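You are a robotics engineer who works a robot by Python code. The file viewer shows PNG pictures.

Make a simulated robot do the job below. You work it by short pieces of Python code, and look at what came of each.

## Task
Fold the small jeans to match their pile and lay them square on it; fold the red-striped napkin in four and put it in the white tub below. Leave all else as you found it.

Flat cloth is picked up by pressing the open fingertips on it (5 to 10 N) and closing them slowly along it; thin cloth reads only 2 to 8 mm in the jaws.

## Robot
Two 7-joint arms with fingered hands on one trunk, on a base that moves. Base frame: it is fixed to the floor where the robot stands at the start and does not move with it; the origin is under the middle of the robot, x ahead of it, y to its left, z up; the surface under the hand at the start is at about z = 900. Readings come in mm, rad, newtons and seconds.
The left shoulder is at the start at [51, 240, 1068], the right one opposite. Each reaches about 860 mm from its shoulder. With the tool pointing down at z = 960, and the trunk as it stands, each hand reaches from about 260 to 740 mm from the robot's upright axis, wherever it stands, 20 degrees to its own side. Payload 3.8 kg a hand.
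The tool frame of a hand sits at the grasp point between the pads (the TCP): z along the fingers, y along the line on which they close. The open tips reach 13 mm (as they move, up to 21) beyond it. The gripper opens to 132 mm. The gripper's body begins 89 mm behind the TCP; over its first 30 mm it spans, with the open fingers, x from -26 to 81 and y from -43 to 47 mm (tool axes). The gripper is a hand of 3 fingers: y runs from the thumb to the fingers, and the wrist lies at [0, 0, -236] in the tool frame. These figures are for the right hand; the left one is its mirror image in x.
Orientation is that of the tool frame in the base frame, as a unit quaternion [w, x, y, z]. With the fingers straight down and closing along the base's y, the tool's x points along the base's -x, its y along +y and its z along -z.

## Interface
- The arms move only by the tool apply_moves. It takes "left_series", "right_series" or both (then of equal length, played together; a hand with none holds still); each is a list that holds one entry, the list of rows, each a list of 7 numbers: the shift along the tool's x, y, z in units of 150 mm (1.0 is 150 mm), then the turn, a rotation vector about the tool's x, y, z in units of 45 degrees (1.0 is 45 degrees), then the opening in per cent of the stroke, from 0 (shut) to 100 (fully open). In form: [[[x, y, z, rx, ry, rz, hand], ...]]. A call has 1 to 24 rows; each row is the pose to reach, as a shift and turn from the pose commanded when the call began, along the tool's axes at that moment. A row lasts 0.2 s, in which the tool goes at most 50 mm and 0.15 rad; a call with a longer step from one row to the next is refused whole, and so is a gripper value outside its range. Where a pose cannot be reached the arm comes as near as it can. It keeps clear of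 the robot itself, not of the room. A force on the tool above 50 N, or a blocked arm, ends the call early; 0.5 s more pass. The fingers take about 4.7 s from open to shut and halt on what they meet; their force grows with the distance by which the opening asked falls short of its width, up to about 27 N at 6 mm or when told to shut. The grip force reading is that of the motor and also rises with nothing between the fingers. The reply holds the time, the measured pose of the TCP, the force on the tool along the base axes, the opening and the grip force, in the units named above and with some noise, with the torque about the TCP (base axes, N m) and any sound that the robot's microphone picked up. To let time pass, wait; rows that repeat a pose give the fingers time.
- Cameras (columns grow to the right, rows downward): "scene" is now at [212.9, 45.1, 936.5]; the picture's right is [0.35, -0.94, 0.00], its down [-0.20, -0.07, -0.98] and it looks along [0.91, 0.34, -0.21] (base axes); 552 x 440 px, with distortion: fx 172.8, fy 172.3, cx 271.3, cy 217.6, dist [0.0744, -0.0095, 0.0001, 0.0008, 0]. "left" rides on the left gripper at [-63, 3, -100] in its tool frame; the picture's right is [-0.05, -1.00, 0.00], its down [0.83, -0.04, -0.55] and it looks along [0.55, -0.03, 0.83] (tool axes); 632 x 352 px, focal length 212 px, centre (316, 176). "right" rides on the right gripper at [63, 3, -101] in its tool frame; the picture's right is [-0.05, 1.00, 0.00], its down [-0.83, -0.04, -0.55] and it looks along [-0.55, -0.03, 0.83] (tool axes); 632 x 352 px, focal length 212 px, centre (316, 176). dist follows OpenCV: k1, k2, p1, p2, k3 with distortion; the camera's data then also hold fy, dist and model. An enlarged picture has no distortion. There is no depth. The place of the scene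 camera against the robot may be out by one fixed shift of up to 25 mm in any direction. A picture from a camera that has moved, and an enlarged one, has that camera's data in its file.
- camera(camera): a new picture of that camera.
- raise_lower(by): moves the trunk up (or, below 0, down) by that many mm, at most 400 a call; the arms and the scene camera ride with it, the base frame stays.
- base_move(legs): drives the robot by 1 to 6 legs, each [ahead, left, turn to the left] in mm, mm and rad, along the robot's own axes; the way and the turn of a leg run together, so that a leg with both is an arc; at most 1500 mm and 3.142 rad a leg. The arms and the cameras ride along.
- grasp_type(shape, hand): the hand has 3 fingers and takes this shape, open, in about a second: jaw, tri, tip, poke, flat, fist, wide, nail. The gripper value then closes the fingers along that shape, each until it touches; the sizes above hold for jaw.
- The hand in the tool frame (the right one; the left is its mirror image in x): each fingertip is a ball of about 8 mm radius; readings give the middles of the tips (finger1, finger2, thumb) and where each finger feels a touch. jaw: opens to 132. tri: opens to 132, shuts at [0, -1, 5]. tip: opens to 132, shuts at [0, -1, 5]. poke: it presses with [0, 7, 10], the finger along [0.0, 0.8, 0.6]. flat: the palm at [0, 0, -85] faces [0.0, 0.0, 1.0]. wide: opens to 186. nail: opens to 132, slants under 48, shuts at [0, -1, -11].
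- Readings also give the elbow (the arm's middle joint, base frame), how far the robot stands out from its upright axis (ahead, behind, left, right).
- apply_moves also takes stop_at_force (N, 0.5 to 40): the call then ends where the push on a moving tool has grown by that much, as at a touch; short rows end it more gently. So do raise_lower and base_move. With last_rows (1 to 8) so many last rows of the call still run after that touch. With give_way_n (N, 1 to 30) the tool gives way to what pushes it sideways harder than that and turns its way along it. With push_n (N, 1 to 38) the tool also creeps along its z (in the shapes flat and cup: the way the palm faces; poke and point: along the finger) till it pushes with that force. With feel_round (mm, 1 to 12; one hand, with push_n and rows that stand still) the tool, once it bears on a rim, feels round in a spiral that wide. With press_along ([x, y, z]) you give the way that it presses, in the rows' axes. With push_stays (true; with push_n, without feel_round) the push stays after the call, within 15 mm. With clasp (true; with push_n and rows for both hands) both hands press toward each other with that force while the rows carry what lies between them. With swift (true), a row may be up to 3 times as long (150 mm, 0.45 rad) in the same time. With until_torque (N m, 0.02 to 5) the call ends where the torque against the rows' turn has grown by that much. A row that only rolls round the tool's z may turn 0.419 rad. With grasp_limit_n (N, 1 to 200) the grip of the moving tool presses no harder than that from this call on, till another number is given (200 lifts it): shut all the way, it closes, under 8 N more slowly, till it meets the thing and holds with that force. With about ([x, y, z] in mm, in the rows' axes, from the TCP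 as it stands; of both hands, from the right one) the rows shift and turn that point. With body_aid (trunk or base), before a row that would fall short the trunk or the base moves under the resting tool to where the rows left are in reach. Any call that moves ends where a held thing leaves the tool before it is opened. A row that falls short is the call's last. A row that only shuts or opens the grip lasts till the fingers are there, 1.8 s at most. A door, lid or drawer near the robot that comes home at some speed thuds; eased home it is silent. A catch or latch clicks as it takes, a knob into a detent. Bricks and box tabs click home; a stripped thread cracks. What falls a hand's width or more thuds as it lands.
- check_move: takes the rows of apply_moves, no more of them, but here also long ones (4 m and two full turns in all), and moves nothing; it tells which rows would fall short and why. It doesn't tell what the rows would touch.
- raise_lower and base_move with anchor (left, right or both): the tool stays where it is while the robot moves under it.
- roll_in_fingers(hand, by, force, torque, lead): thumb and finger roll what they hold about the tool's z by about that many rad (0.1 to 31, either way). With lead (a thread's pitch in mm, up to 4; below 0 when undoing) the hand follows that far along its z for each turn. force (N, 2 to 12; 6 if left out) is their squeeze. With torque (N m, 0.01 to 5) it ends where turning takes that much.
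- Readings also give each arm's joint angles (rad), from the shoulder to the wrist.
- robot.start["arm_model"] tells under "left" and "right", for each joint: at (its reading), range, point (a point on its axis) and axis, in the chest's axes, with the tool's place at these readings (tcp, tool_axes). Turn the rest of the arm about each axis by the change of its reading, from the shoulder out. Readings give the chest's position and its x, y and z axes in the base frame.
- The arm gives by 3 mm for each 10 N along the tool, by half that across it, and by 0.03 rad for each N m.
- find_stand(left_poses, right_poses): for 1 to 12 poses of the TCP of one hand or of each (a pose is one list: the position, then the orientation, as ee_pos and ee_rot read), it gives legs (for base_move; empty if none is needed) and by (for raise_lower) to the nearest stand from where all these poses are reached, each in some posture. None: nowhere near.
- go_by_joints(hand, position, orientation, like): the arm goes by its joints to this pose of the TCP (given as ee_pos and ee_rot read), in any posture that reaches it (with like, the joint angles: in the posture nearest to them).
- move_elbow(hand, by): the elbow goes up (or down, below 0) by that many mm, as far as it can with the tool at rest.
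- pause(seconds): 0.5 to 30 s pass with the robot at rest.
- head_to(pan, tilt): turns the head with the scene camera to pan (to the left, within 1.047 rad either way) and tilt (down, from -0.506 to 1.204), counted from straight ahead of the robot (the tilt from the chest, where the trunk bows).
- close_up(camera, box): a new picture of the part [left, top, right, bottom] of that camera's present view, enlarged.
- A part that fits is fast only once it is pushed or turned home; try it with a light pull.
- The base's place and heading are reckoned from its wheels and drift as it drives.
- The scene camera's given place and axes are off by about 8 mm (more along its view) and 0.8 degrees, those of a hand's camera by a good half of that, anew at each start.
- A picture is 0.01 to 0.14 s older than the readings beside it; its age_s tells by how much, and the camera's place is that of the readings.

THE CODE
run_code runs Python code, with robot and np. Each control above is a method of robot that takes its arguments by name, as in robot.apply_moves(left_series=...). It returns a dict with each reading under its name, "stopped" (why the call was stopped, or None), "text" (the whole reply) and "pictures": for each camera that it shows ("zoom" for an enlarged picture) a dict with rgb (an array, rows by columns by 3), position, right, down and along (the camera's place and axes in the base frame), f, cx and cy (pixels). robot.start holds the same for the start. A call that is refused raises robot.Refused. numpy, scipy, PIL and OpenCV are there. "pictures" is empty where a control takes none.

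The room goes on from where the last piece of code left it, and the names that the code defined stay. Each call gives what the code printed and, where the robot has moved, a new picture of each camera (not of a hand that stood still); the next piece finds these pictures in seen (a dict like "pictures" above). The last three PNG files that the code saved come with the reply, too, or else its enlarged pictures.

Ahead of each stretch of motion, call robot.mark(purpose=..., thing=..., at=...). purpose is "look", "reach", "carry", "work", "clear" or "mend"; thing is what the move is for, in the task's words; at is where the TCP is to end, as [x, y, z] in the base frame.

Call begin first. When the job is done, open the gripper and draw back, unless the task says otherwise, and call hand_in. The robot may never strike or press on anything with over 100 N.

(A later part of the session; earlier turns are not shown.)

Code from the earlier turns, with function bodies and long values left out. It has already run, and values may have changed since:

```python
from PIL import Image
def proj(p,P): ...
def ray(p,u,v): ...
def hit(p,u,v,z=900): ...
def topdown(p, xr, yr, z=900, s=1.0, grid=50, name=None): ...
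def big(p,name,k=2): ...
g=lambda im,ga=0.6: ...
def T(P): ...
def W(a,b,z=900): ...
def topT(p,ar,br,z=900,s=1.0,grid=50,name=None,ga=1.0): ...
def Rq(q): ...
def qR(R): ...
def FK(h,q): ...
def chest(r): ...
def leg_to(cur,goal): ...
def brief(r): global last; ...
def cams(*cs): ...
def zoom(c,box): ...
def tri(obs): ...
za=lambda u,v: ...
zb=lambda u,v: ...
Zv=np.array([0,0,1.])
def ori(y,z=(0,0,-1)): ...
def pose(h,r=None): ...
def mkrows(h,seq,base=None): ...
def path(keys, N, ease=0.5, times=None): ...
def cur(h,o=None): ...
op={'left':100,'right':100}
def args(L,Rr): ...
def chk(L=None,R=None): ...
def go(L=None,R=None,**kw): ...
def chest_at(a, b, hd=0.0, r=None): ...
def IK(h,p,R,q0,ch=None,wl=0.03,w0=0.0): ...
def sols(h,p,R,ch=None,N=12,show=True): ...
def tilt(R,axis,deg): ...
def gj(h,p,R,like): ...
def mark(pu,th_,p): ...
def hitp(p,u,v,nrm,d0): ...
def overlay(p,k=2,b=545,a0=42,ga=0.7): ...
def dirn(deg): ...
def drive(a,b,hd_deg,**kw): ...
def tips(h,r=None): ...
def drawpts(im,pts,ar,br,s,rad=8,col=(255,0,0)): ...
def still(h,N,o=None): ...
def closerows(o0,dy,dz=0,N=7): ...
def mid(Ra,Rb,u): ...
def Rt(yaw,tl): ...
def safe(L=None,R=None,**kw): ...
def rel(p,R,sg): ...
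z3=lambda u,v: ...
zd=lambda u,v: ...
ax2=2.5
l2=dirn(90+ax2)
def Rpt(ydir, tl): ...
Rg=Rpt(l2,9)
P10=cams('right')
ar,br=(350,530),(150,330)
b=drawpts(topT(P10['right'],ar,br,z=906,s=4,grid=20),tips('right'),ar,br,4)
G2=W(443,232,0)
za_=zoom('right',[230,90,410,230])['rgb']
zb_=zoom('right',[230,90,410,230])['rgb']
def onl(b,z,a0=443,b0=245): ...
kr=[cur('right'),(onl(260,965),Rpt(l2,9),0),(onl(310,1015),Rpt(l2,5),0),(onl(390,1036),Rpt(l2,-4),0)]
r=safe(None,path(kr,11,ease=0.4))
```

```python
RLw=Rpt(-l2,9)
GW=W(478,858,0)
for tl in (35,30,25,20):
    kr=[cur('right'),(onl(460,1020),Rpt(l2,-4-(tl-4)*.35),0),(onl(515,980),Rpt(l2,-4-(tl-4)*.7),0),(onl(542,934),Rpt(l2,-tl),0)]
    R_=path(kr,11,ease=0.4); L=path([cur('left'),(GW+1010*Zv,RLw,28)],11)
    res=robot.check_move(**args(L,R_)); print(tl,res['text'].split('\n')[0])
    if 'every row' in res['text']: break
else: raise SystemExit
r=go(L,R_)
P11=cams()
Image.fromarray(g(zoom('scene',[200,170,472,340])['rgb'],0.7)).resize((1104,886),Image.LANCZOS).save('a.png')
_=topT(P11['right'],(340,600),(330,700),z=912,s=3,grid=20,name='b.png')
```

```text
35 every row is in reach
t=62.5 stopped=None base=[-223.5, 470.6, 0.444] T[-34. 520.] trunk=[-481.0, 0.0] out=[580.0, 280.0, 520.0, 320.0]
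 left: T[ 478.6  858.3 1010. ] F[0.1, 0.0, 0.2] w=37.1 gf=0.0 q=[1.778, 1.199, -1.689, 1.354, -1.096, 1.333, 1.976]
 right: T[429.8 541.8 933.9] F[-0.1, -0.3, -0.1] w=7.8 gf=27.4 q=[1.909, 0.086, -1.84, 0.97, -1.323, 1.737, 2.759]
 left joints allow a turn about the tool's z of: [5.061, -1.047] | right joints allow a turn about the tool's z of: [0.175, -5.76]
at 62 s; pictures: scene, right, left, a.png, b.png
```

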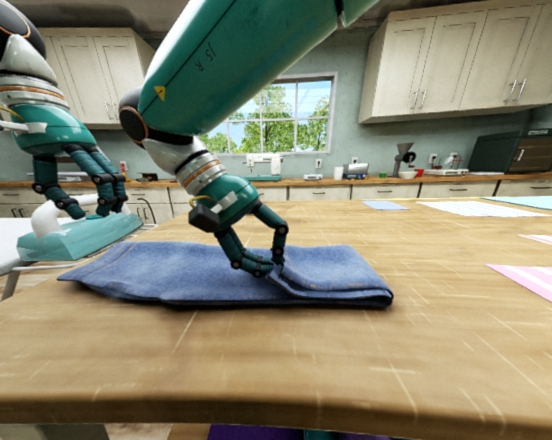

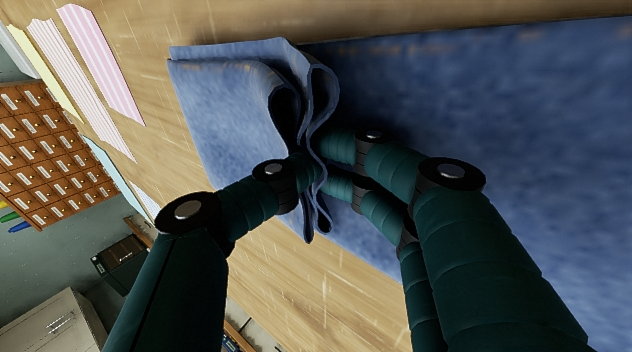

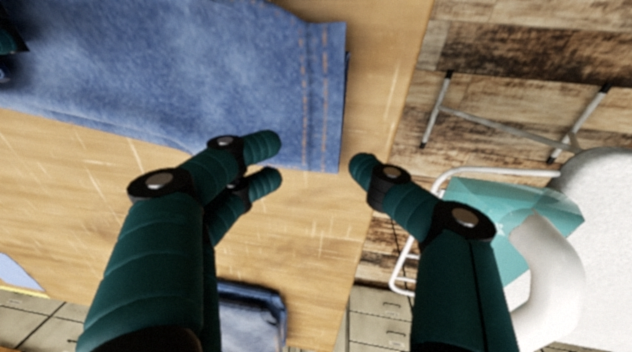

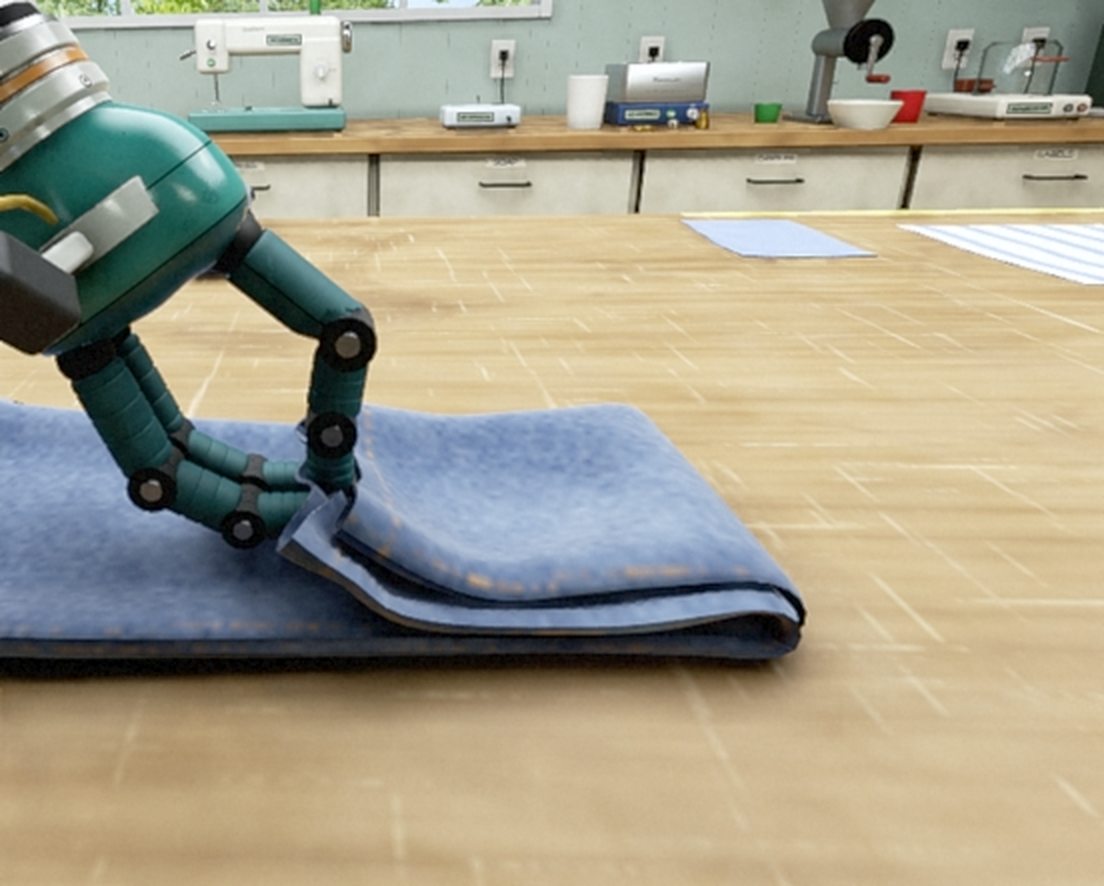

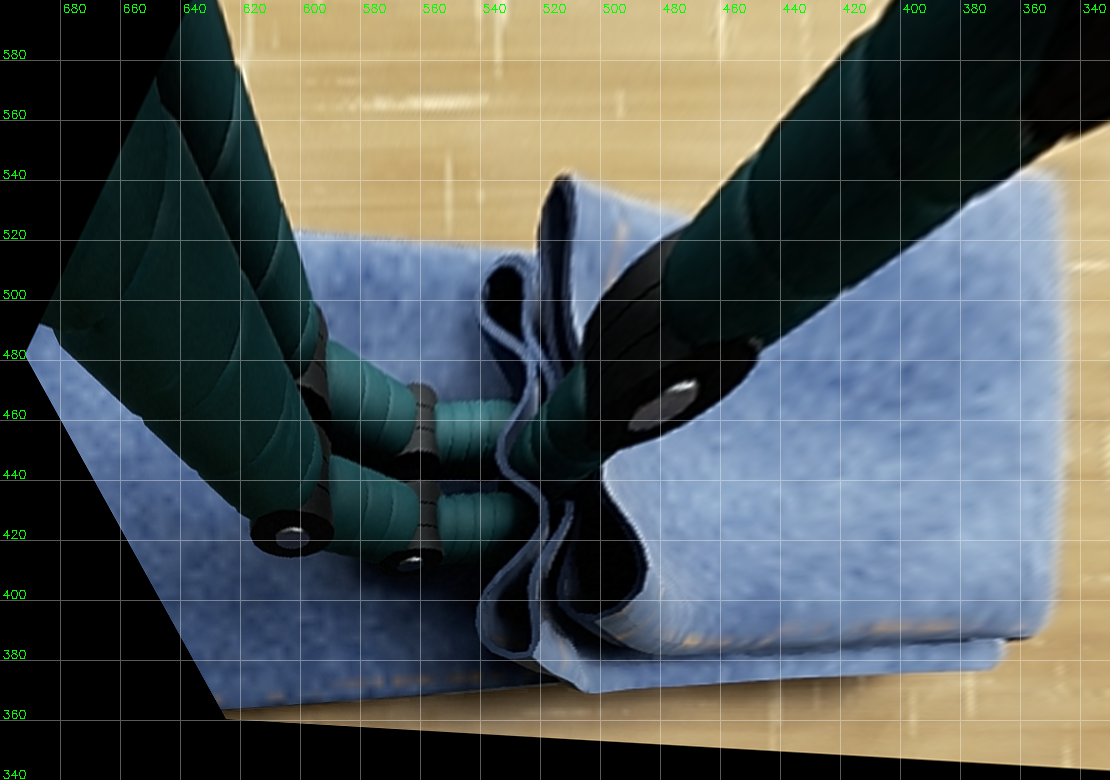

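```python
p,R=pose('right')
k=[(p,R,0),(p+2*l2+1*Zv,R,7),(p+6*l2+6*Zv,R,20),(p+28*l2+14*Zv,Rpt(l2,-32),26),(p+38*l2+48*Zv,Rpt(l2,-24),30),(p-40*l2+120*Zv,Rpt(l2,-4),36),(W(440,345,1075),Rpt(l2,20),45)]
R_=path(k,20,ease=0,times=[0,2,5,8,10,14.5,20])
mark("clear","small jeans",R_[-1][0])
r=safe(None,R_)
P12=cams()
ar,br=(380,580),(760,930)
a=drawpts(topT(P12['left'],ar,br,z=912,s=3,grid=20),tips('left'),ar,br,3)
Image.fromarray(a).save('a.png')
_=topT(P12['right'],(340,600),(330,700),z=918,s=3,grid=20,name='b.png')
big(zoom('left',[240,0,420,200]),'c.png')
```

```text
t=66.9 stopped=None base=[-223.5, 470.5, 0.444] T[-34. 520.] trunk=[-481.0, 0.0] out=[580.0, 280.0, 520.0, 550.0]
 left: T[ 478.5  858.3 1010. ] F[0.1, 0.1, 0.1] w=37.1 gf=0.0 q=[1.782, 1.201, -1.689, 1.358, -1.096, 1.333, 1.977]
 right: T[ 440.2  344.2 1074.6] F[-0.2, 0.5, -0.1] w=58.5 gf=0.1 q=[1.763, 1.33, -1.436, 1.731, -1.026, 1.312, 2.33]
 right joints allow a turn about the tool's z of: [0.698, -5.411]
at 67 s; pictures: scene, right, a.png, b.png, c.png
```

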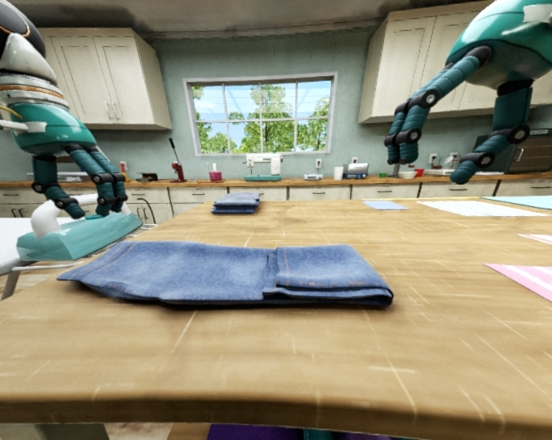

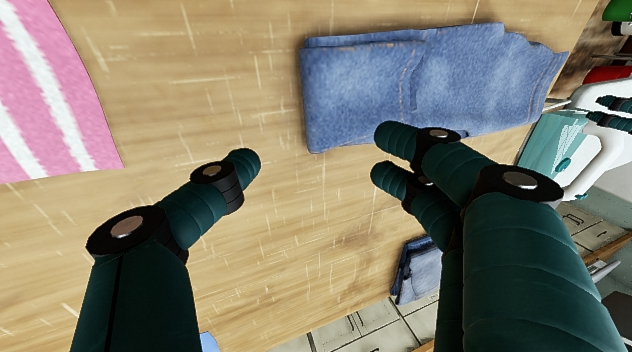

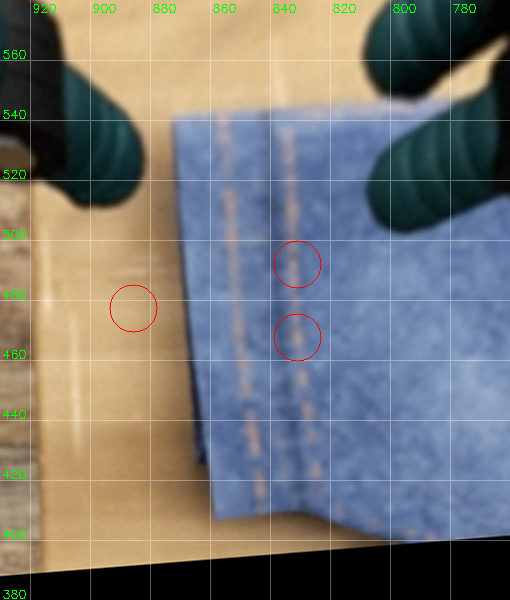

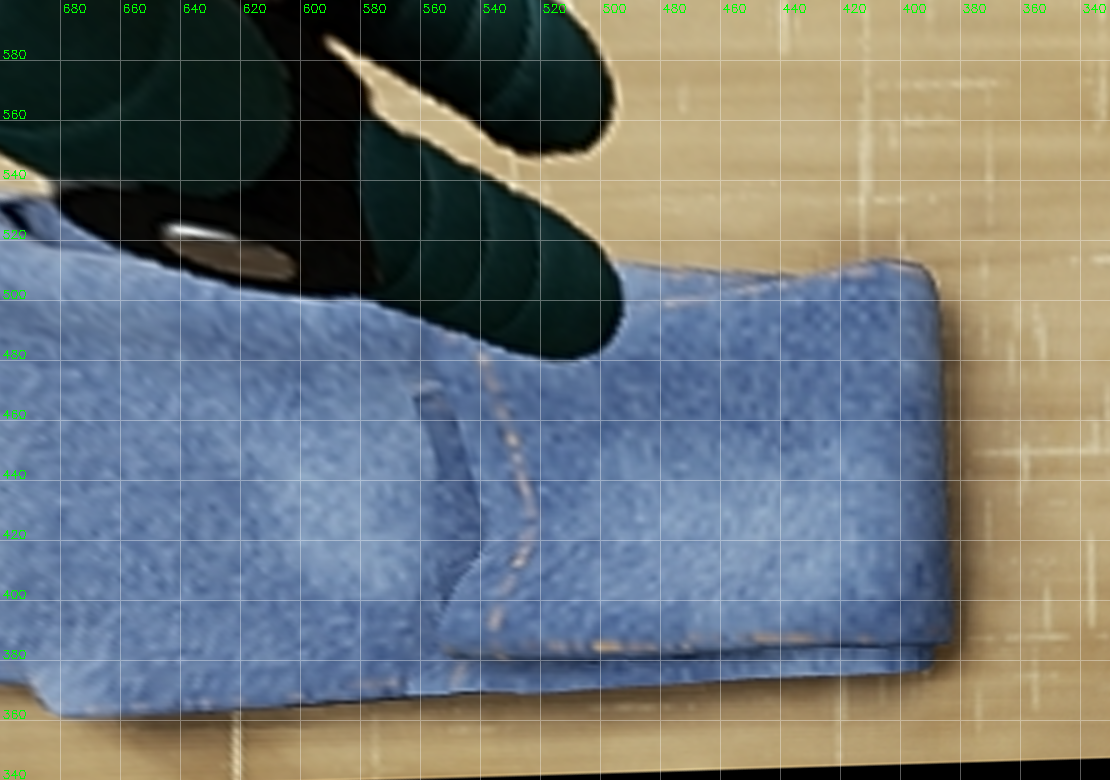

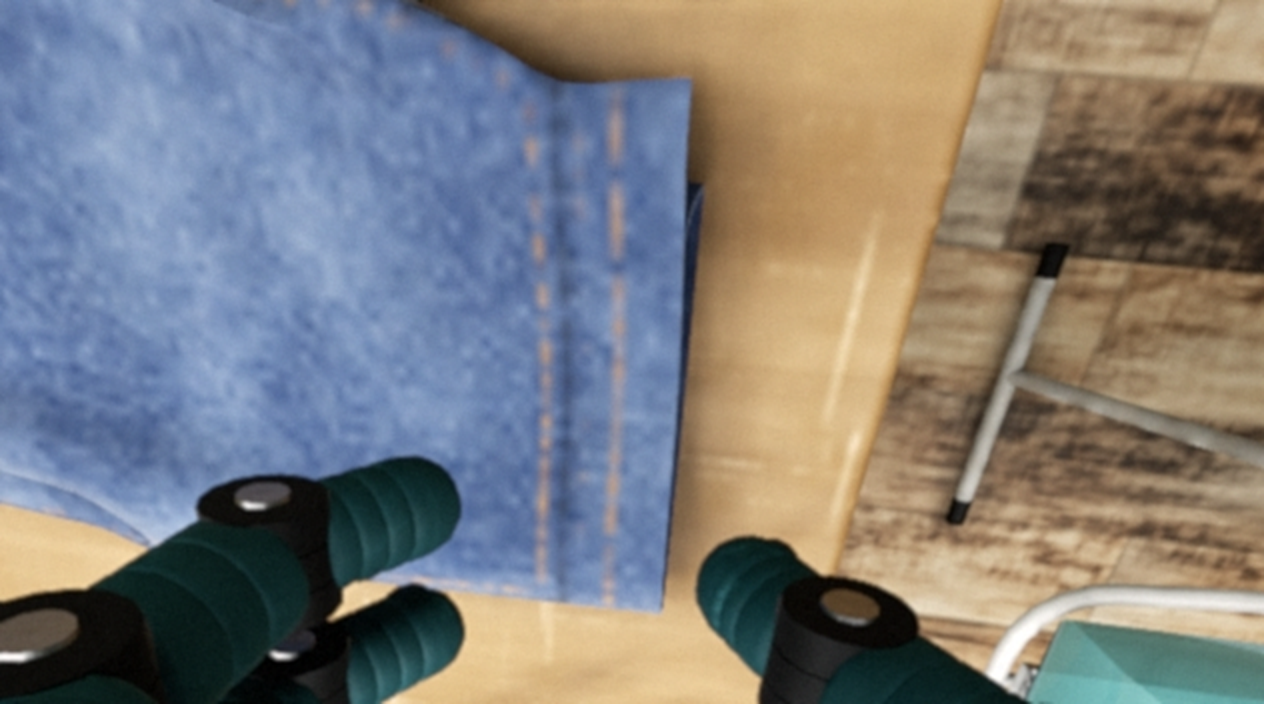

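```python
def onw(b,z): return W(468-(b-840)*np.tan(np.radians(ax2)),b,z)
Lposes=[(onw(853,917),Rpt(-l2,9)),(onw(630,1095),Rpt(-l2,-5)),(onw(405,955),Rpt(-l2,-30)),(onw(365,1000),Rpt(-l2,-22)),(W(455,605,925),Rpt(-l2,50))]
Rposes=[(W(420,60,1080),Rpt(l2,20)),(W(445,400,925),Rpt(l2,50))]
for base in [(60,430,0),(60,400,0),(70,440,-8),(50,400,-8),(80,380,0)]:
    ch=chest_at(base[0],base[1],np.radians(base[2])); print(base)
    for h,ps in(('left',Lposes),('right',Rposes)):
        q=np.array(last[h+'_joint angles'])
        for P,Rh in ps:
            q,ep,er,pts=IK(h,P,Rh,q,ch); print('  ',h,np.round(q,2),round(ep,1),round(er,3),T(pts[3]))
```

```text
(60, 430, 0)
   left [ 1.2   1.62 -1.31  1.75 -1.29  1.2   1.95] 0.0 0.0 [ 191.  969. 1238.]
   left [ 2.18  1.17 -1.78  1.87 -1.11  1.46  2.62] 0.0 0.0 [ 297.  844. 1371.]
   left [ 2.15  0.06 -2.04  1.12 -0.96  1.52  2.81] 0.0 0.0 [ 362.  520. 1294.]
   left [ 2.23  0.09 -1.99  1.08 -0.87  1.5   2.76] 0.0 0.0 [ 351.  519. 1322.]
   left [ 1.09  1.44 -1.29  1.94 -0.76  0.72  1.81] 0.0 0.0 [ 229.  957. 1189.]
   right [ 1.43  1.84 -1.18  1.89 -0.94  1.46  1.92] 0.0 0.0 [ 140. -114. 1290.]
   right [ 1.53  1.12 -1.73  2.   -0.79  0.4   2.03] 0.0 0.0 [ 334.  -17. 1217.]
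(60, 400, 0)
   left [ 1.17  1.64 -1.29  1.67 -1.26  1.21  1.85] 0.0 0.0 [ 185.  942. 1238.]
   left [ 2.14  1.25 -1.76  1.88 -1.14  1.49  2.57] 0.0 0.0 [ 284.  835. 1362.]
   left [ 2.17  0.15 -2.07  1.25 -0.96  1.46  2.83] 0.0 0.0 [ 367.  512. 1311.]
   left [ 2.25  0.18 -2.02  1.22 -0.87  1.44  2.78] 0.0 0.0 [ 355.  513. 1339.]
   left [ 1.01  1.48 -1.22  1.9  -0.71  0.79  1.73] 0.0 0.0 [ 213.  934. 1189.]
   right [ 1.51  1.8  -1.24  1.95 -0.95  1.42  2.02] 0.0 0.0 [ 150. -142. 1290.]
   right [ 1.65  1.02 -1.85  1.98 -0.66  0.3   1.98] 0.0 0.0 [ 356.  -15. 1235.]
(70, 440, -8)
   left [ 0.61  1.85 -0.82  1.9  -1.24  1.1   1.98] 0.0 0.0 [ 203.  978. 1262.]
   left [ 2.17  1.36 -1.76  2.03 -1.13  1.5   2.75] 0.0 0.0 [ 329.  867. 1362.]
   left [ 2.2   0.17 -2.14  1.3  -0.86  1.43  2.9 ] 0.0 0.0 [ 389.  516. 1322.]
   left [ 2.28  0.21 -2.09  1.26 -0.78  1.41  2.85] 0.0 0.0 [ 378.  520. 1349.]
   left [ 0.85  1.63 -1.14  2.1  -0.73  0.6   1.79] 0.0 0.0 [ 252.  970. 1209.]
   right [ 1.7   1.65 -1.44  1.79 -0.94  1.46  1.87] 0.0 0.0 [ 136. -100. 1294.]
   right [ 1.53  0.98 -1.66  1.91 -0.79  0.5   2.  ] 0.0 0.0 [ 309.  -11. 1202.]
(50, 400, -8)
   left [ 0.76  1.83 -0.98  1.73 -1.19  1.14  1.82] 0.0 0.0 [ 191.  937. 1258.]
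   left [ 2.1   1.44 -1.73  1.97 -1.18  1.55  2.63] 0.0 0.0 [ 298.  848. 1346.]
   left [ 2.17  0.29 -2.14  1.37 -0.94  1.41  2.89] 0.0 0.0 [ 384.  511. 1326.]
   left [ 2.25  0.32 -2.09  1.34 -0.86  1.39  2.84] 0.0 0.0 [ 372.  515. 1354.]
   left [ 0.76  1.65 -1.04  1.97 -0.62  0.73  1.65] 0.0 0.0 [ 223.  934. 1209.]
   right [ 1.76  1.55 -1.48  1.8  -0.94  1.41  1.97] 0.0 0.0 [ 145. -130. 1298.]
   right [ 1.61  0.84 -1.73  1.81 -0.7   0.45  1.98] 0.0 0.0 [ 318.  -12. 1210.]
(80, 380, 0)
   left [ 1.07  1.71 -1.22  1.69 -1.24  1.2   1.79] 0.0 0.0 [ 184.  927. 1243.]
   left [ 2.13  1.34 -1.73  1.97 -1.16  1.52  2.57] 0.0 0.0 [ 285.  836. 1356.]
   left [ 2.23  0.2  -2.12  1.42 -0.93  1.37  2.87] 0.0 0.0 [ 381.  503. 1334.]
   left [ 2.31  0.24 -2.06  1.39 -0.84  1.35  2.82] 0.0 0.0 [ 368.  507. 1363.]
   left [ 0.91  1.55 -1.14  1.94 -0.69  0.81  1.67] 0.0 0.0 [ 209.  924. 1195.]
   right [ 1.44  1.83 -1.14  2.06 -0.94  1.4   2.09] 0.0 0.0 [ 161. -163. 1291.]
   right [ 1.77  0.95 -1.99  2.04 -0.41  0.16  1.79] 0.0 0.0 [ 387.   -9. 1259.]
at 67 s; pictures: none, as the robot has not moved
```

```python
mark("reach","small jeans",onw(853,917))
r=drive(55,440,0,anchor='left')
L=path([cur('left'),(onw(853,942),Rpt(-l2,9),28)],8); R_=path([cur('right'),(W(450,130,1040),Rpt(l2,35),55)],8)
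r=safe(L,R_)
P13=cams()
ar,br=(380,580),(760,930)
a=drawpts(topT(P13['left'],ar,br,z=908,s=3,grid=20),tips('left'),ar,br,3)
Image.fromarray(a).save('a.png'); print([T(x) for x in tips('left')])
```

```text
t=69.8 stopped=None base=[-110.8, 430.0, 0.383] T[ 56. 440.] trunk=[-481.0, 1.0] out=[510.0, 280.0, 600.0, 550.0]
 left: T[ 478.4  859.5 1010. ] F[0.3, 0.1, 0.2] w=37.1 gf=0.1 q=[1.778, 1.653, -1.745, 1.702, -1.136, 1.319, 1.925]
 right: T[ 518.1  235.7 1074.2] F[0.0, 0.3, 0.1] w=58.5 gf=0.0 q=[1.768, 1.33, -1.436, 1.733, -1.028, 1.316, 2.334]
t=71.7 stopped=None base=[-111.0, 430.1, 0.383] T[ 56. 441.] trunk=[-481.0, 1.0] out=[460.0, 280.0, 600.0, 610.0]
 left: T[466.4 853.7 942.7] F[0.1, 0.3, 0.0] w=37.1 gf=0.0 q=[1.649, 1.634, -1.778, 1.765, -1.19, 1.141, 1.939]
 right: T[ 448.4  130.2 1041. ] F[-0.1, 0.3, 0.1] w=72.5 gf=0.1 q=[1.471, 1.719, -1.398, 1.82, -0.738, 1.229, 1.787]
 left joints allow a turn about the tool's z of: [4.887, -1.047] | right joints allow a turn about the tool's z of: [1.222, -4.887]
[array([455., 826., 942.]), array([480., 826., 942.]), array([465., 881., 934.])]
at 72 s; pictures: scene, right, left, a.png
```

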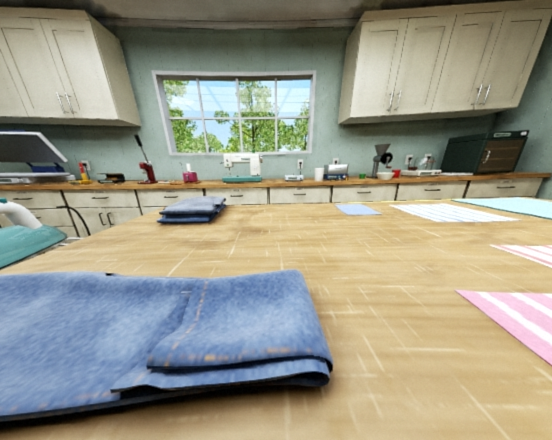

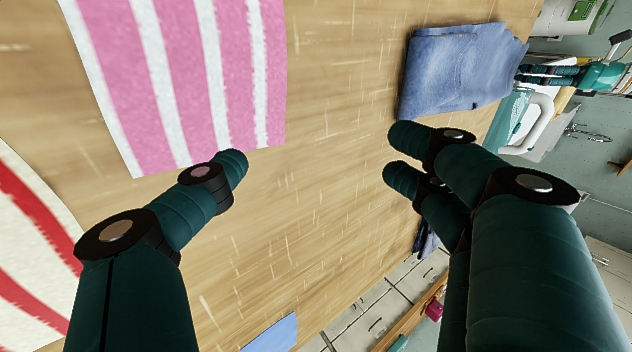

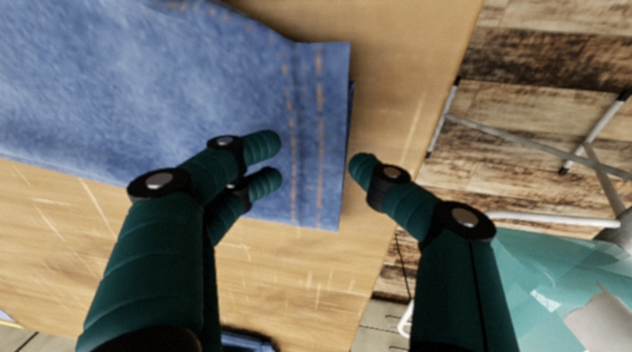

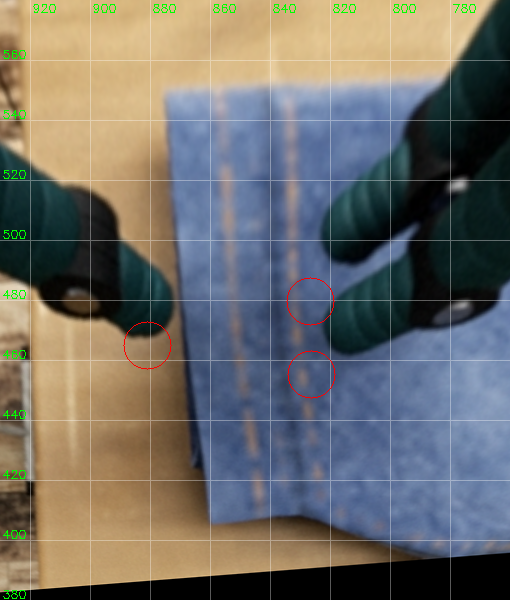

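```python
r=safe(path([cur('left'),(W(470,853,922),Rpt(-l2,9),28)],3),None)
r=robot.apply_moves(left_series=[still('left',6)],push_n=6); brief(r); print([l for l in r['text'].split('\n') if 'touch' in l],[T(x) for x in tips('left')])
za_=zoom('left',[230,90,410,230])['rgb']
if r['left_ft_force'][2]>3:
    mark("work","small jeans",onw(840,915))
    r=robot.apply_moves(left_series=[closerows(28,15,2.5,N=8)],push_n=6); op['left']=0; brief(r); print(r['left_fingertips'])
zb_=zoom('left',[230,90,410,230])['rgb']
Image.fromarray(np.hstack([za_,zb_])).save('a.png')
```

```text
t=72.7 stopped=None base=[-111.0, 430.1, 0.383] T[ 56. 441.] trunk=[-481.0, 1.0] out=[460.0, 280.0, 600.0, 610.0]
 left: T[470.1 852.8 921.3] F[-0.2, -0.1, 0.3] w=37.1 gf=0.1 q=[1.607, 1.6, -1.787, 1.747, -1.201, 1.093, 1.936]
 right: T[ 448.9  130.6 1040.7] F[-0.1, 0.3, 0.2] w=72.5 gf=0.1 q=[1.473, 1.717, -1.398, 1.82, -0.74, 1.229, 1.789]
 left joints allow a turn about the tool's z of: [4.887, -1.047]
t=74.1 stopped=None base=[-111.0, 430.1, 0.383] T[ 56. 441.] trunk=[-481.0, 1.0] out=[460.0, 280.0, 600.0, 610.0]
 left: T[470.  852.5 919.6] F[-1.2, 0.3, 5.7] w=37.4 gf=0.1 q=[1.604, 1.599, -1.787, 1.747, -1.208, 1.087, 1.941]
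 right: T[ 448.4  130.5 1040.6] F[-0.2, 0.4, 0.0] w=72.5 gf=0.1 q=[1.473, 1.717, -1.398, 1.82, -0.74, 1.229, 1.789]
 left joints allow a turn about the tool's z of: [4.887, -1.047]
['left_touch: [-, -, [3.1, -31.2, 14.4]]'] [array([459., 825., 919.]), array([483., 825., 919.]), array([469., 880., 911.])]
t=76.5 stopped=None base=[-111.0, 430.1, 0.383] T[ 56. 441.] trunk=[-481.0, 1.0] out=[460.0, 280.0, 600.0, 610.0]
 left: T[471.  838.5 918.9] F[-1.3, 1.9, 5.7] w=11.7 gf=26.9 q=[1.607, 1.583, -1.782, 1.773, -1.22, 1.08, 1.988]
 right: T[ 448.5  130.5 1040.8] F[0.0, 0.4, 0.1] w=72.5 gf=0.0 q=[1.473, 1.717, -1.398, 1.82, -0.74, 1.229, 1.789]
 left joints allow a turn about the tool's z of: [4.887, -1.047]
[[-12.2, 7.8, 3.5], [12.0, 8.2, 1.7], [-0.4, -6.9, -0.2]]
at 77 s; pictures: scene, left, a.png
```

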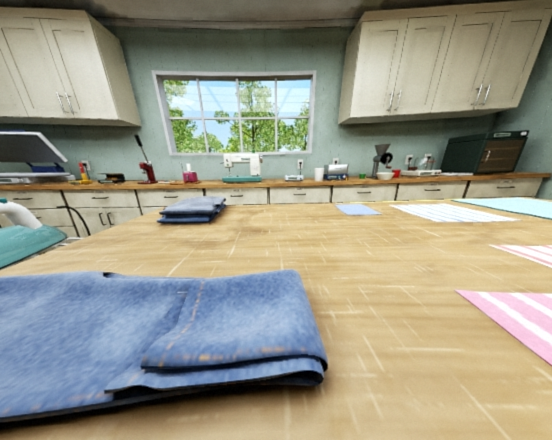

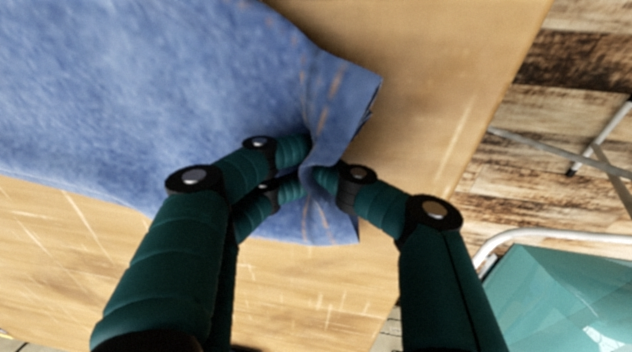

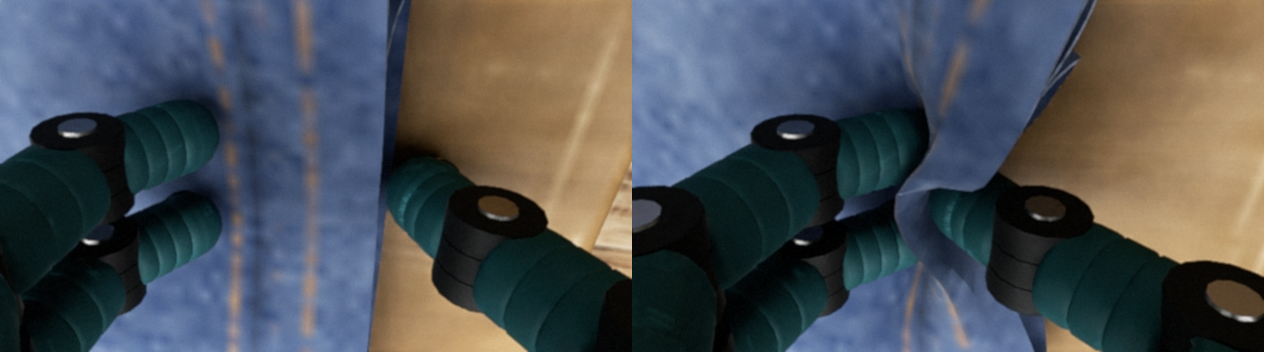

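```python
def onw(b,z): return W(471-(b-839)*np.tan(np.radians(ax2)),b,z)
mark("work","small jeans",onw(420,958))
kl=[cur('left'),(onw(820,980),Rpt(-l2,12),0),(onw(750,1052),Rpt(-l2,8),0),(onw(630,1085),Rpt(-l2,-3),0)]
r=safe(path(kl,13,ease=0.4),None)
P14=cams()
big(zoom('right',[380,0,632,200]),'a.png'); big(P14['scene'],'b.png')
```

```text
t=79.6 stopped=None base=[-111.0, 430.1, 0.383] T[ 56. 441.] trunk=[-481.0, 1.0] out=[470.0, 280.0, 490.0, 610.0]
 left: T[ 480.   628.4 1083.1] F[-0.1, 0.2, -0.6] w=7.8 gf=26.7 q=[2.023, 1.155, -1.609, 1.854, -1.178, 1.499, 2.663]
 right: T[ 448.9  130.6 1040.8] F[-0.2, 0.2, 0.0] w=72.5 gf=0.1 q=[1.471, 1.714, -1.4, 1.819, -0.742, 1.229, 1.789]
 left joints allow a turn about the tool's z of: [5.76, -0.349]
at 80 s; pictures: scene, left, a.png, b.png
```

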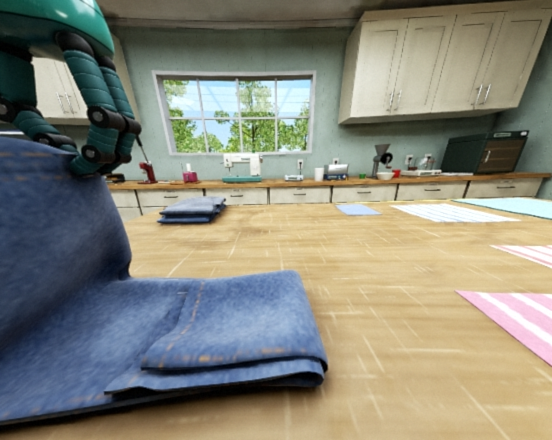

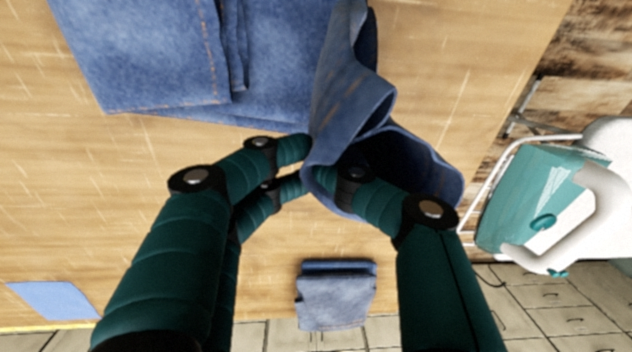

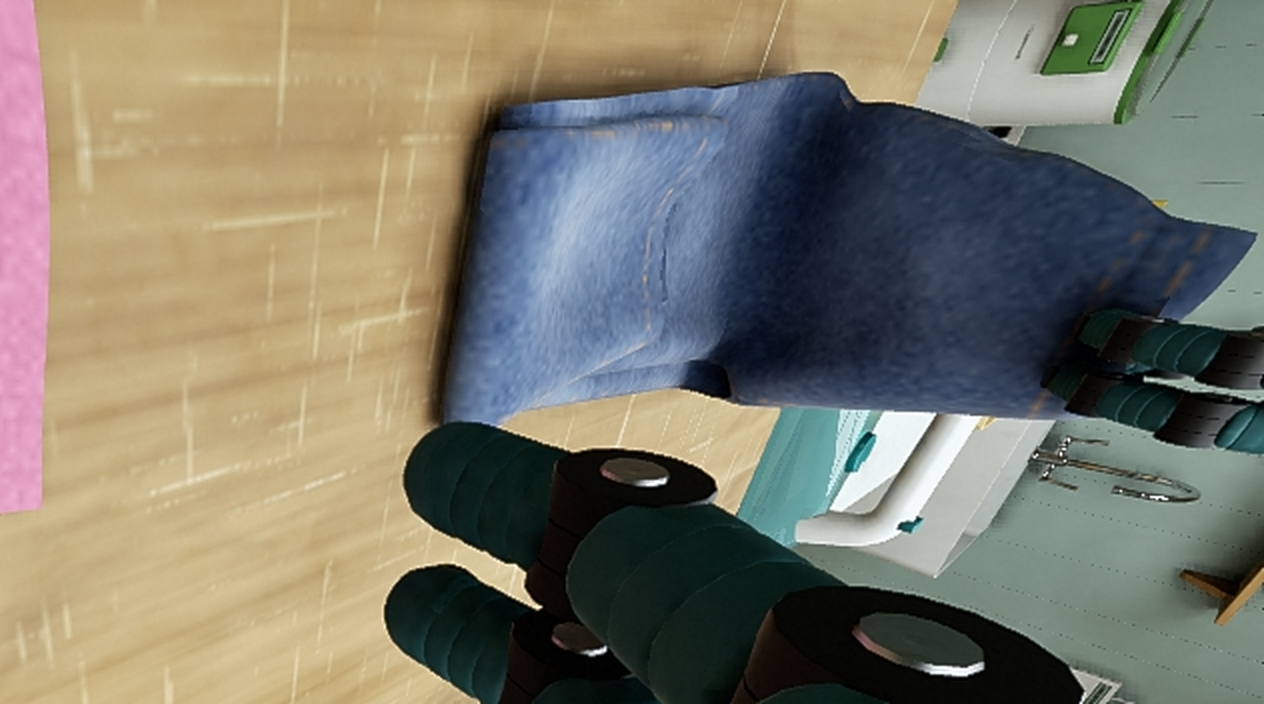

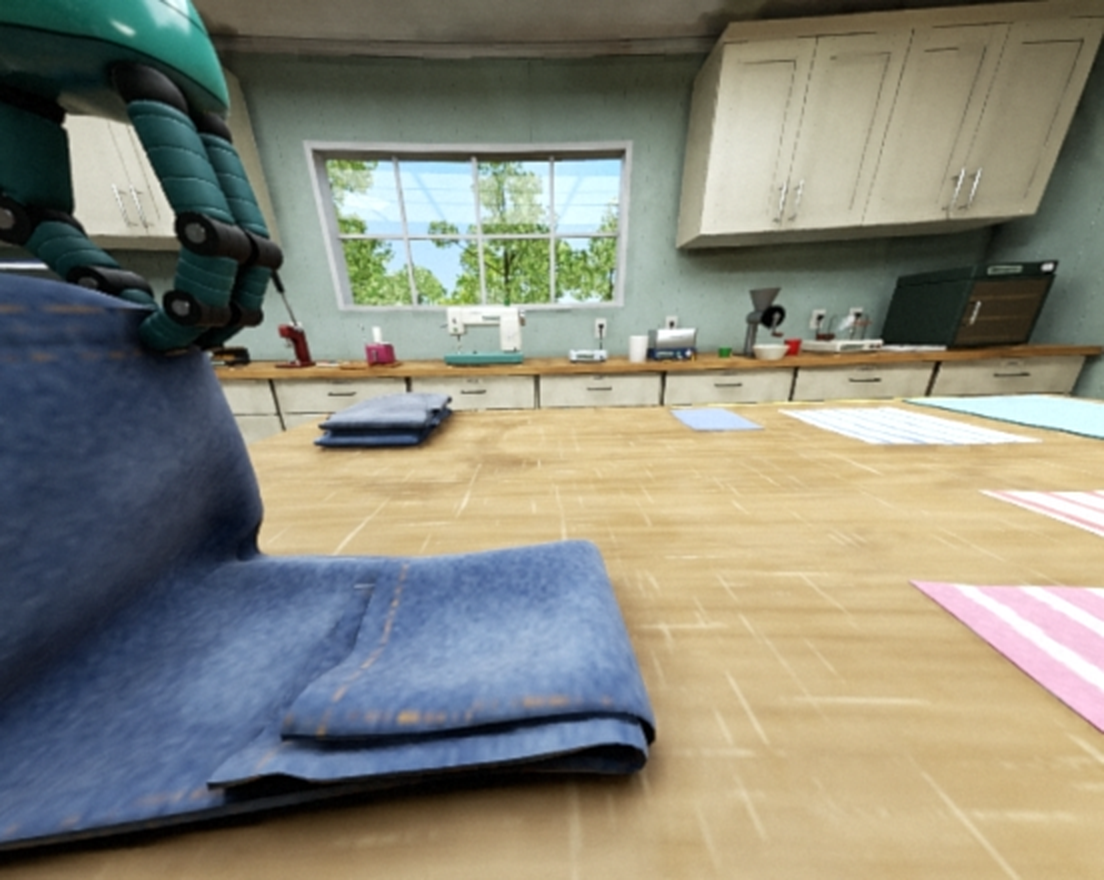

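```python
kl=[cur('left'),(onw(530,1066),Rpt(-l2,-14),0),(onw(455,1012),Rpt(-l2,-24),0),(onw(420,958),Rpt(-l2,-30),0)]
r=safe(path(kl,14,ease=0.4),None)
P15=cams()
big(zoom('right',[380,0,632,200]),'a.png'); big(P15['scene'],'b.png')
```

```text
t=82.7 stopped=None base=[-111.0, 430.1, 0.383] T[ 56. 441.] trunk=[-481.0, 1.0] out=[480.0, 280.0, 320.0, 610.0]
 left: T[489.8 420.1 958.1] F[-0.7, 0.4, -0.6] w=6.6 gf=26.7 q=[1.991, 0.126, -1.789, 1.101, -1.227, 1.691, 2.868]
 right: T[ 448.9  130.6 1040.7] F[0.0, 0.3, -0.1] w=72.5 gf=0.0 q=[1.471, 1.714, -1.4, 1.819, -0.742, 1.229, 1.789]
 left joints allow a turn about the tool's z of: [5.76, -0.175]
at 83 s; pictures: scene, left, a.png, b.png
```

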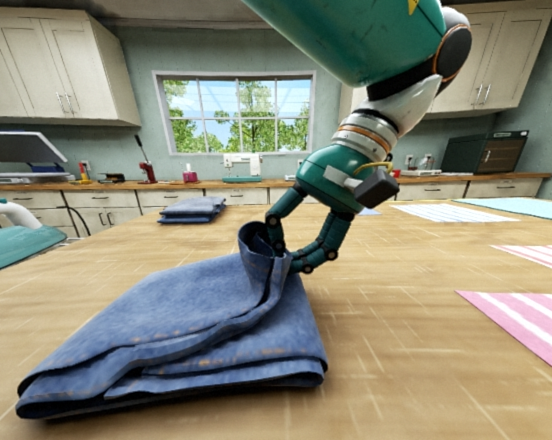

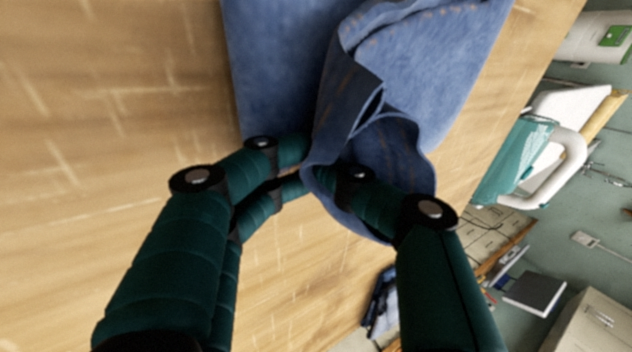

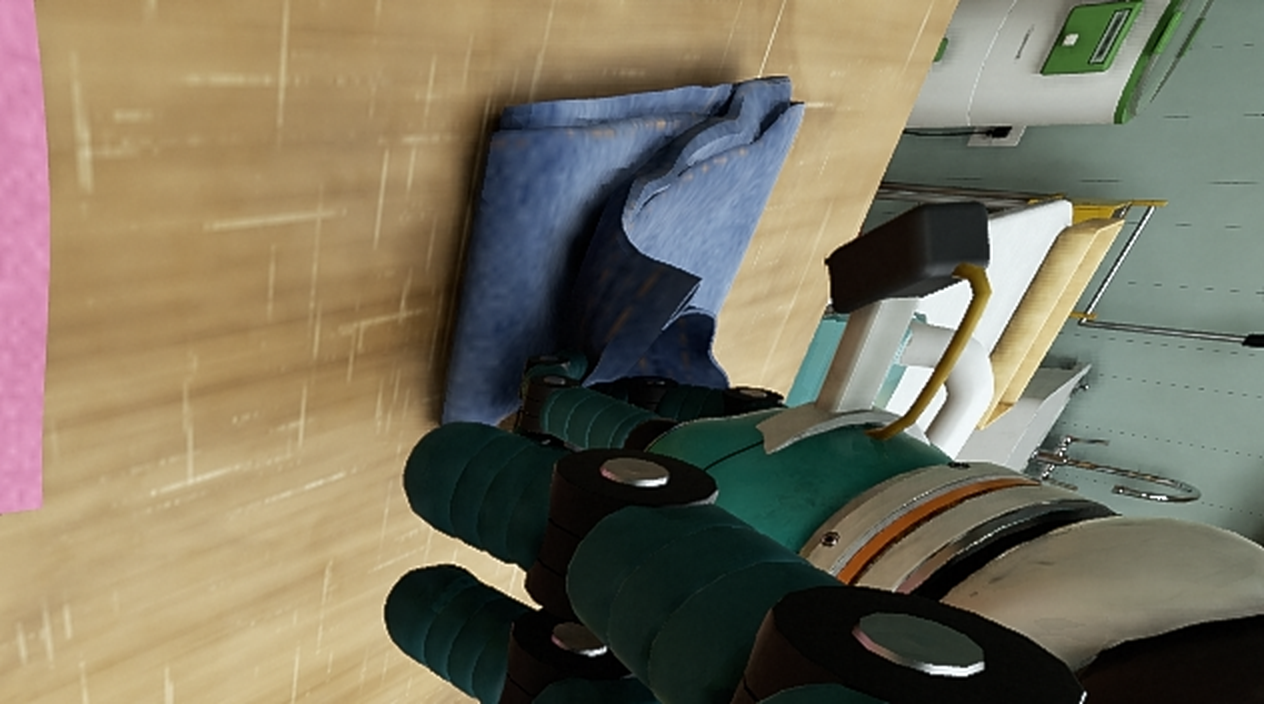

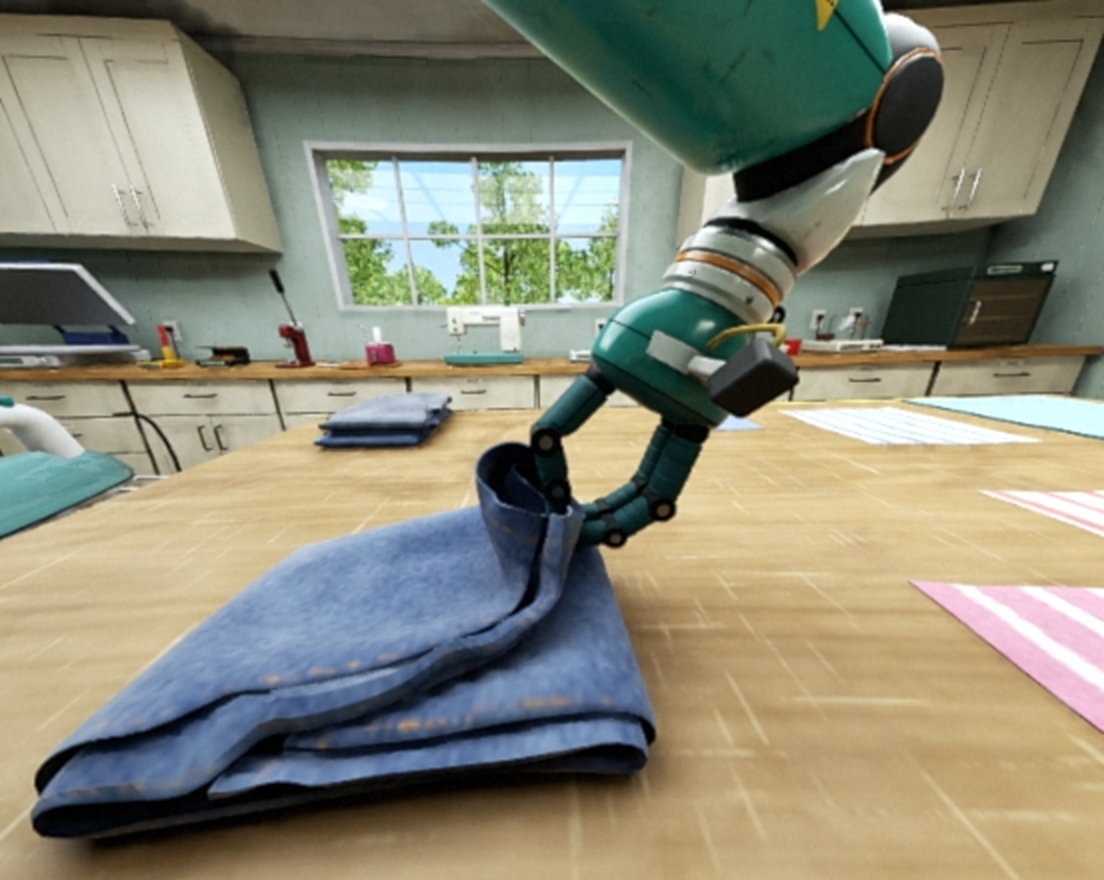

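```python
_=topT(P15['scene'],(330,620),(340,700),z=912,s=3,grid=20,name='a.png')
_=topT(zoom('right',[380,0,632,200]),(330,620),(340,700),z=912,s=3,grid=20,name='b.png')
_=topT(P15['left'],(330,620),(340,700),z=915,s=3,grid=20,name='c.png')
```

```text
at 83 s; pictures: a.png, b.png, c.png
```

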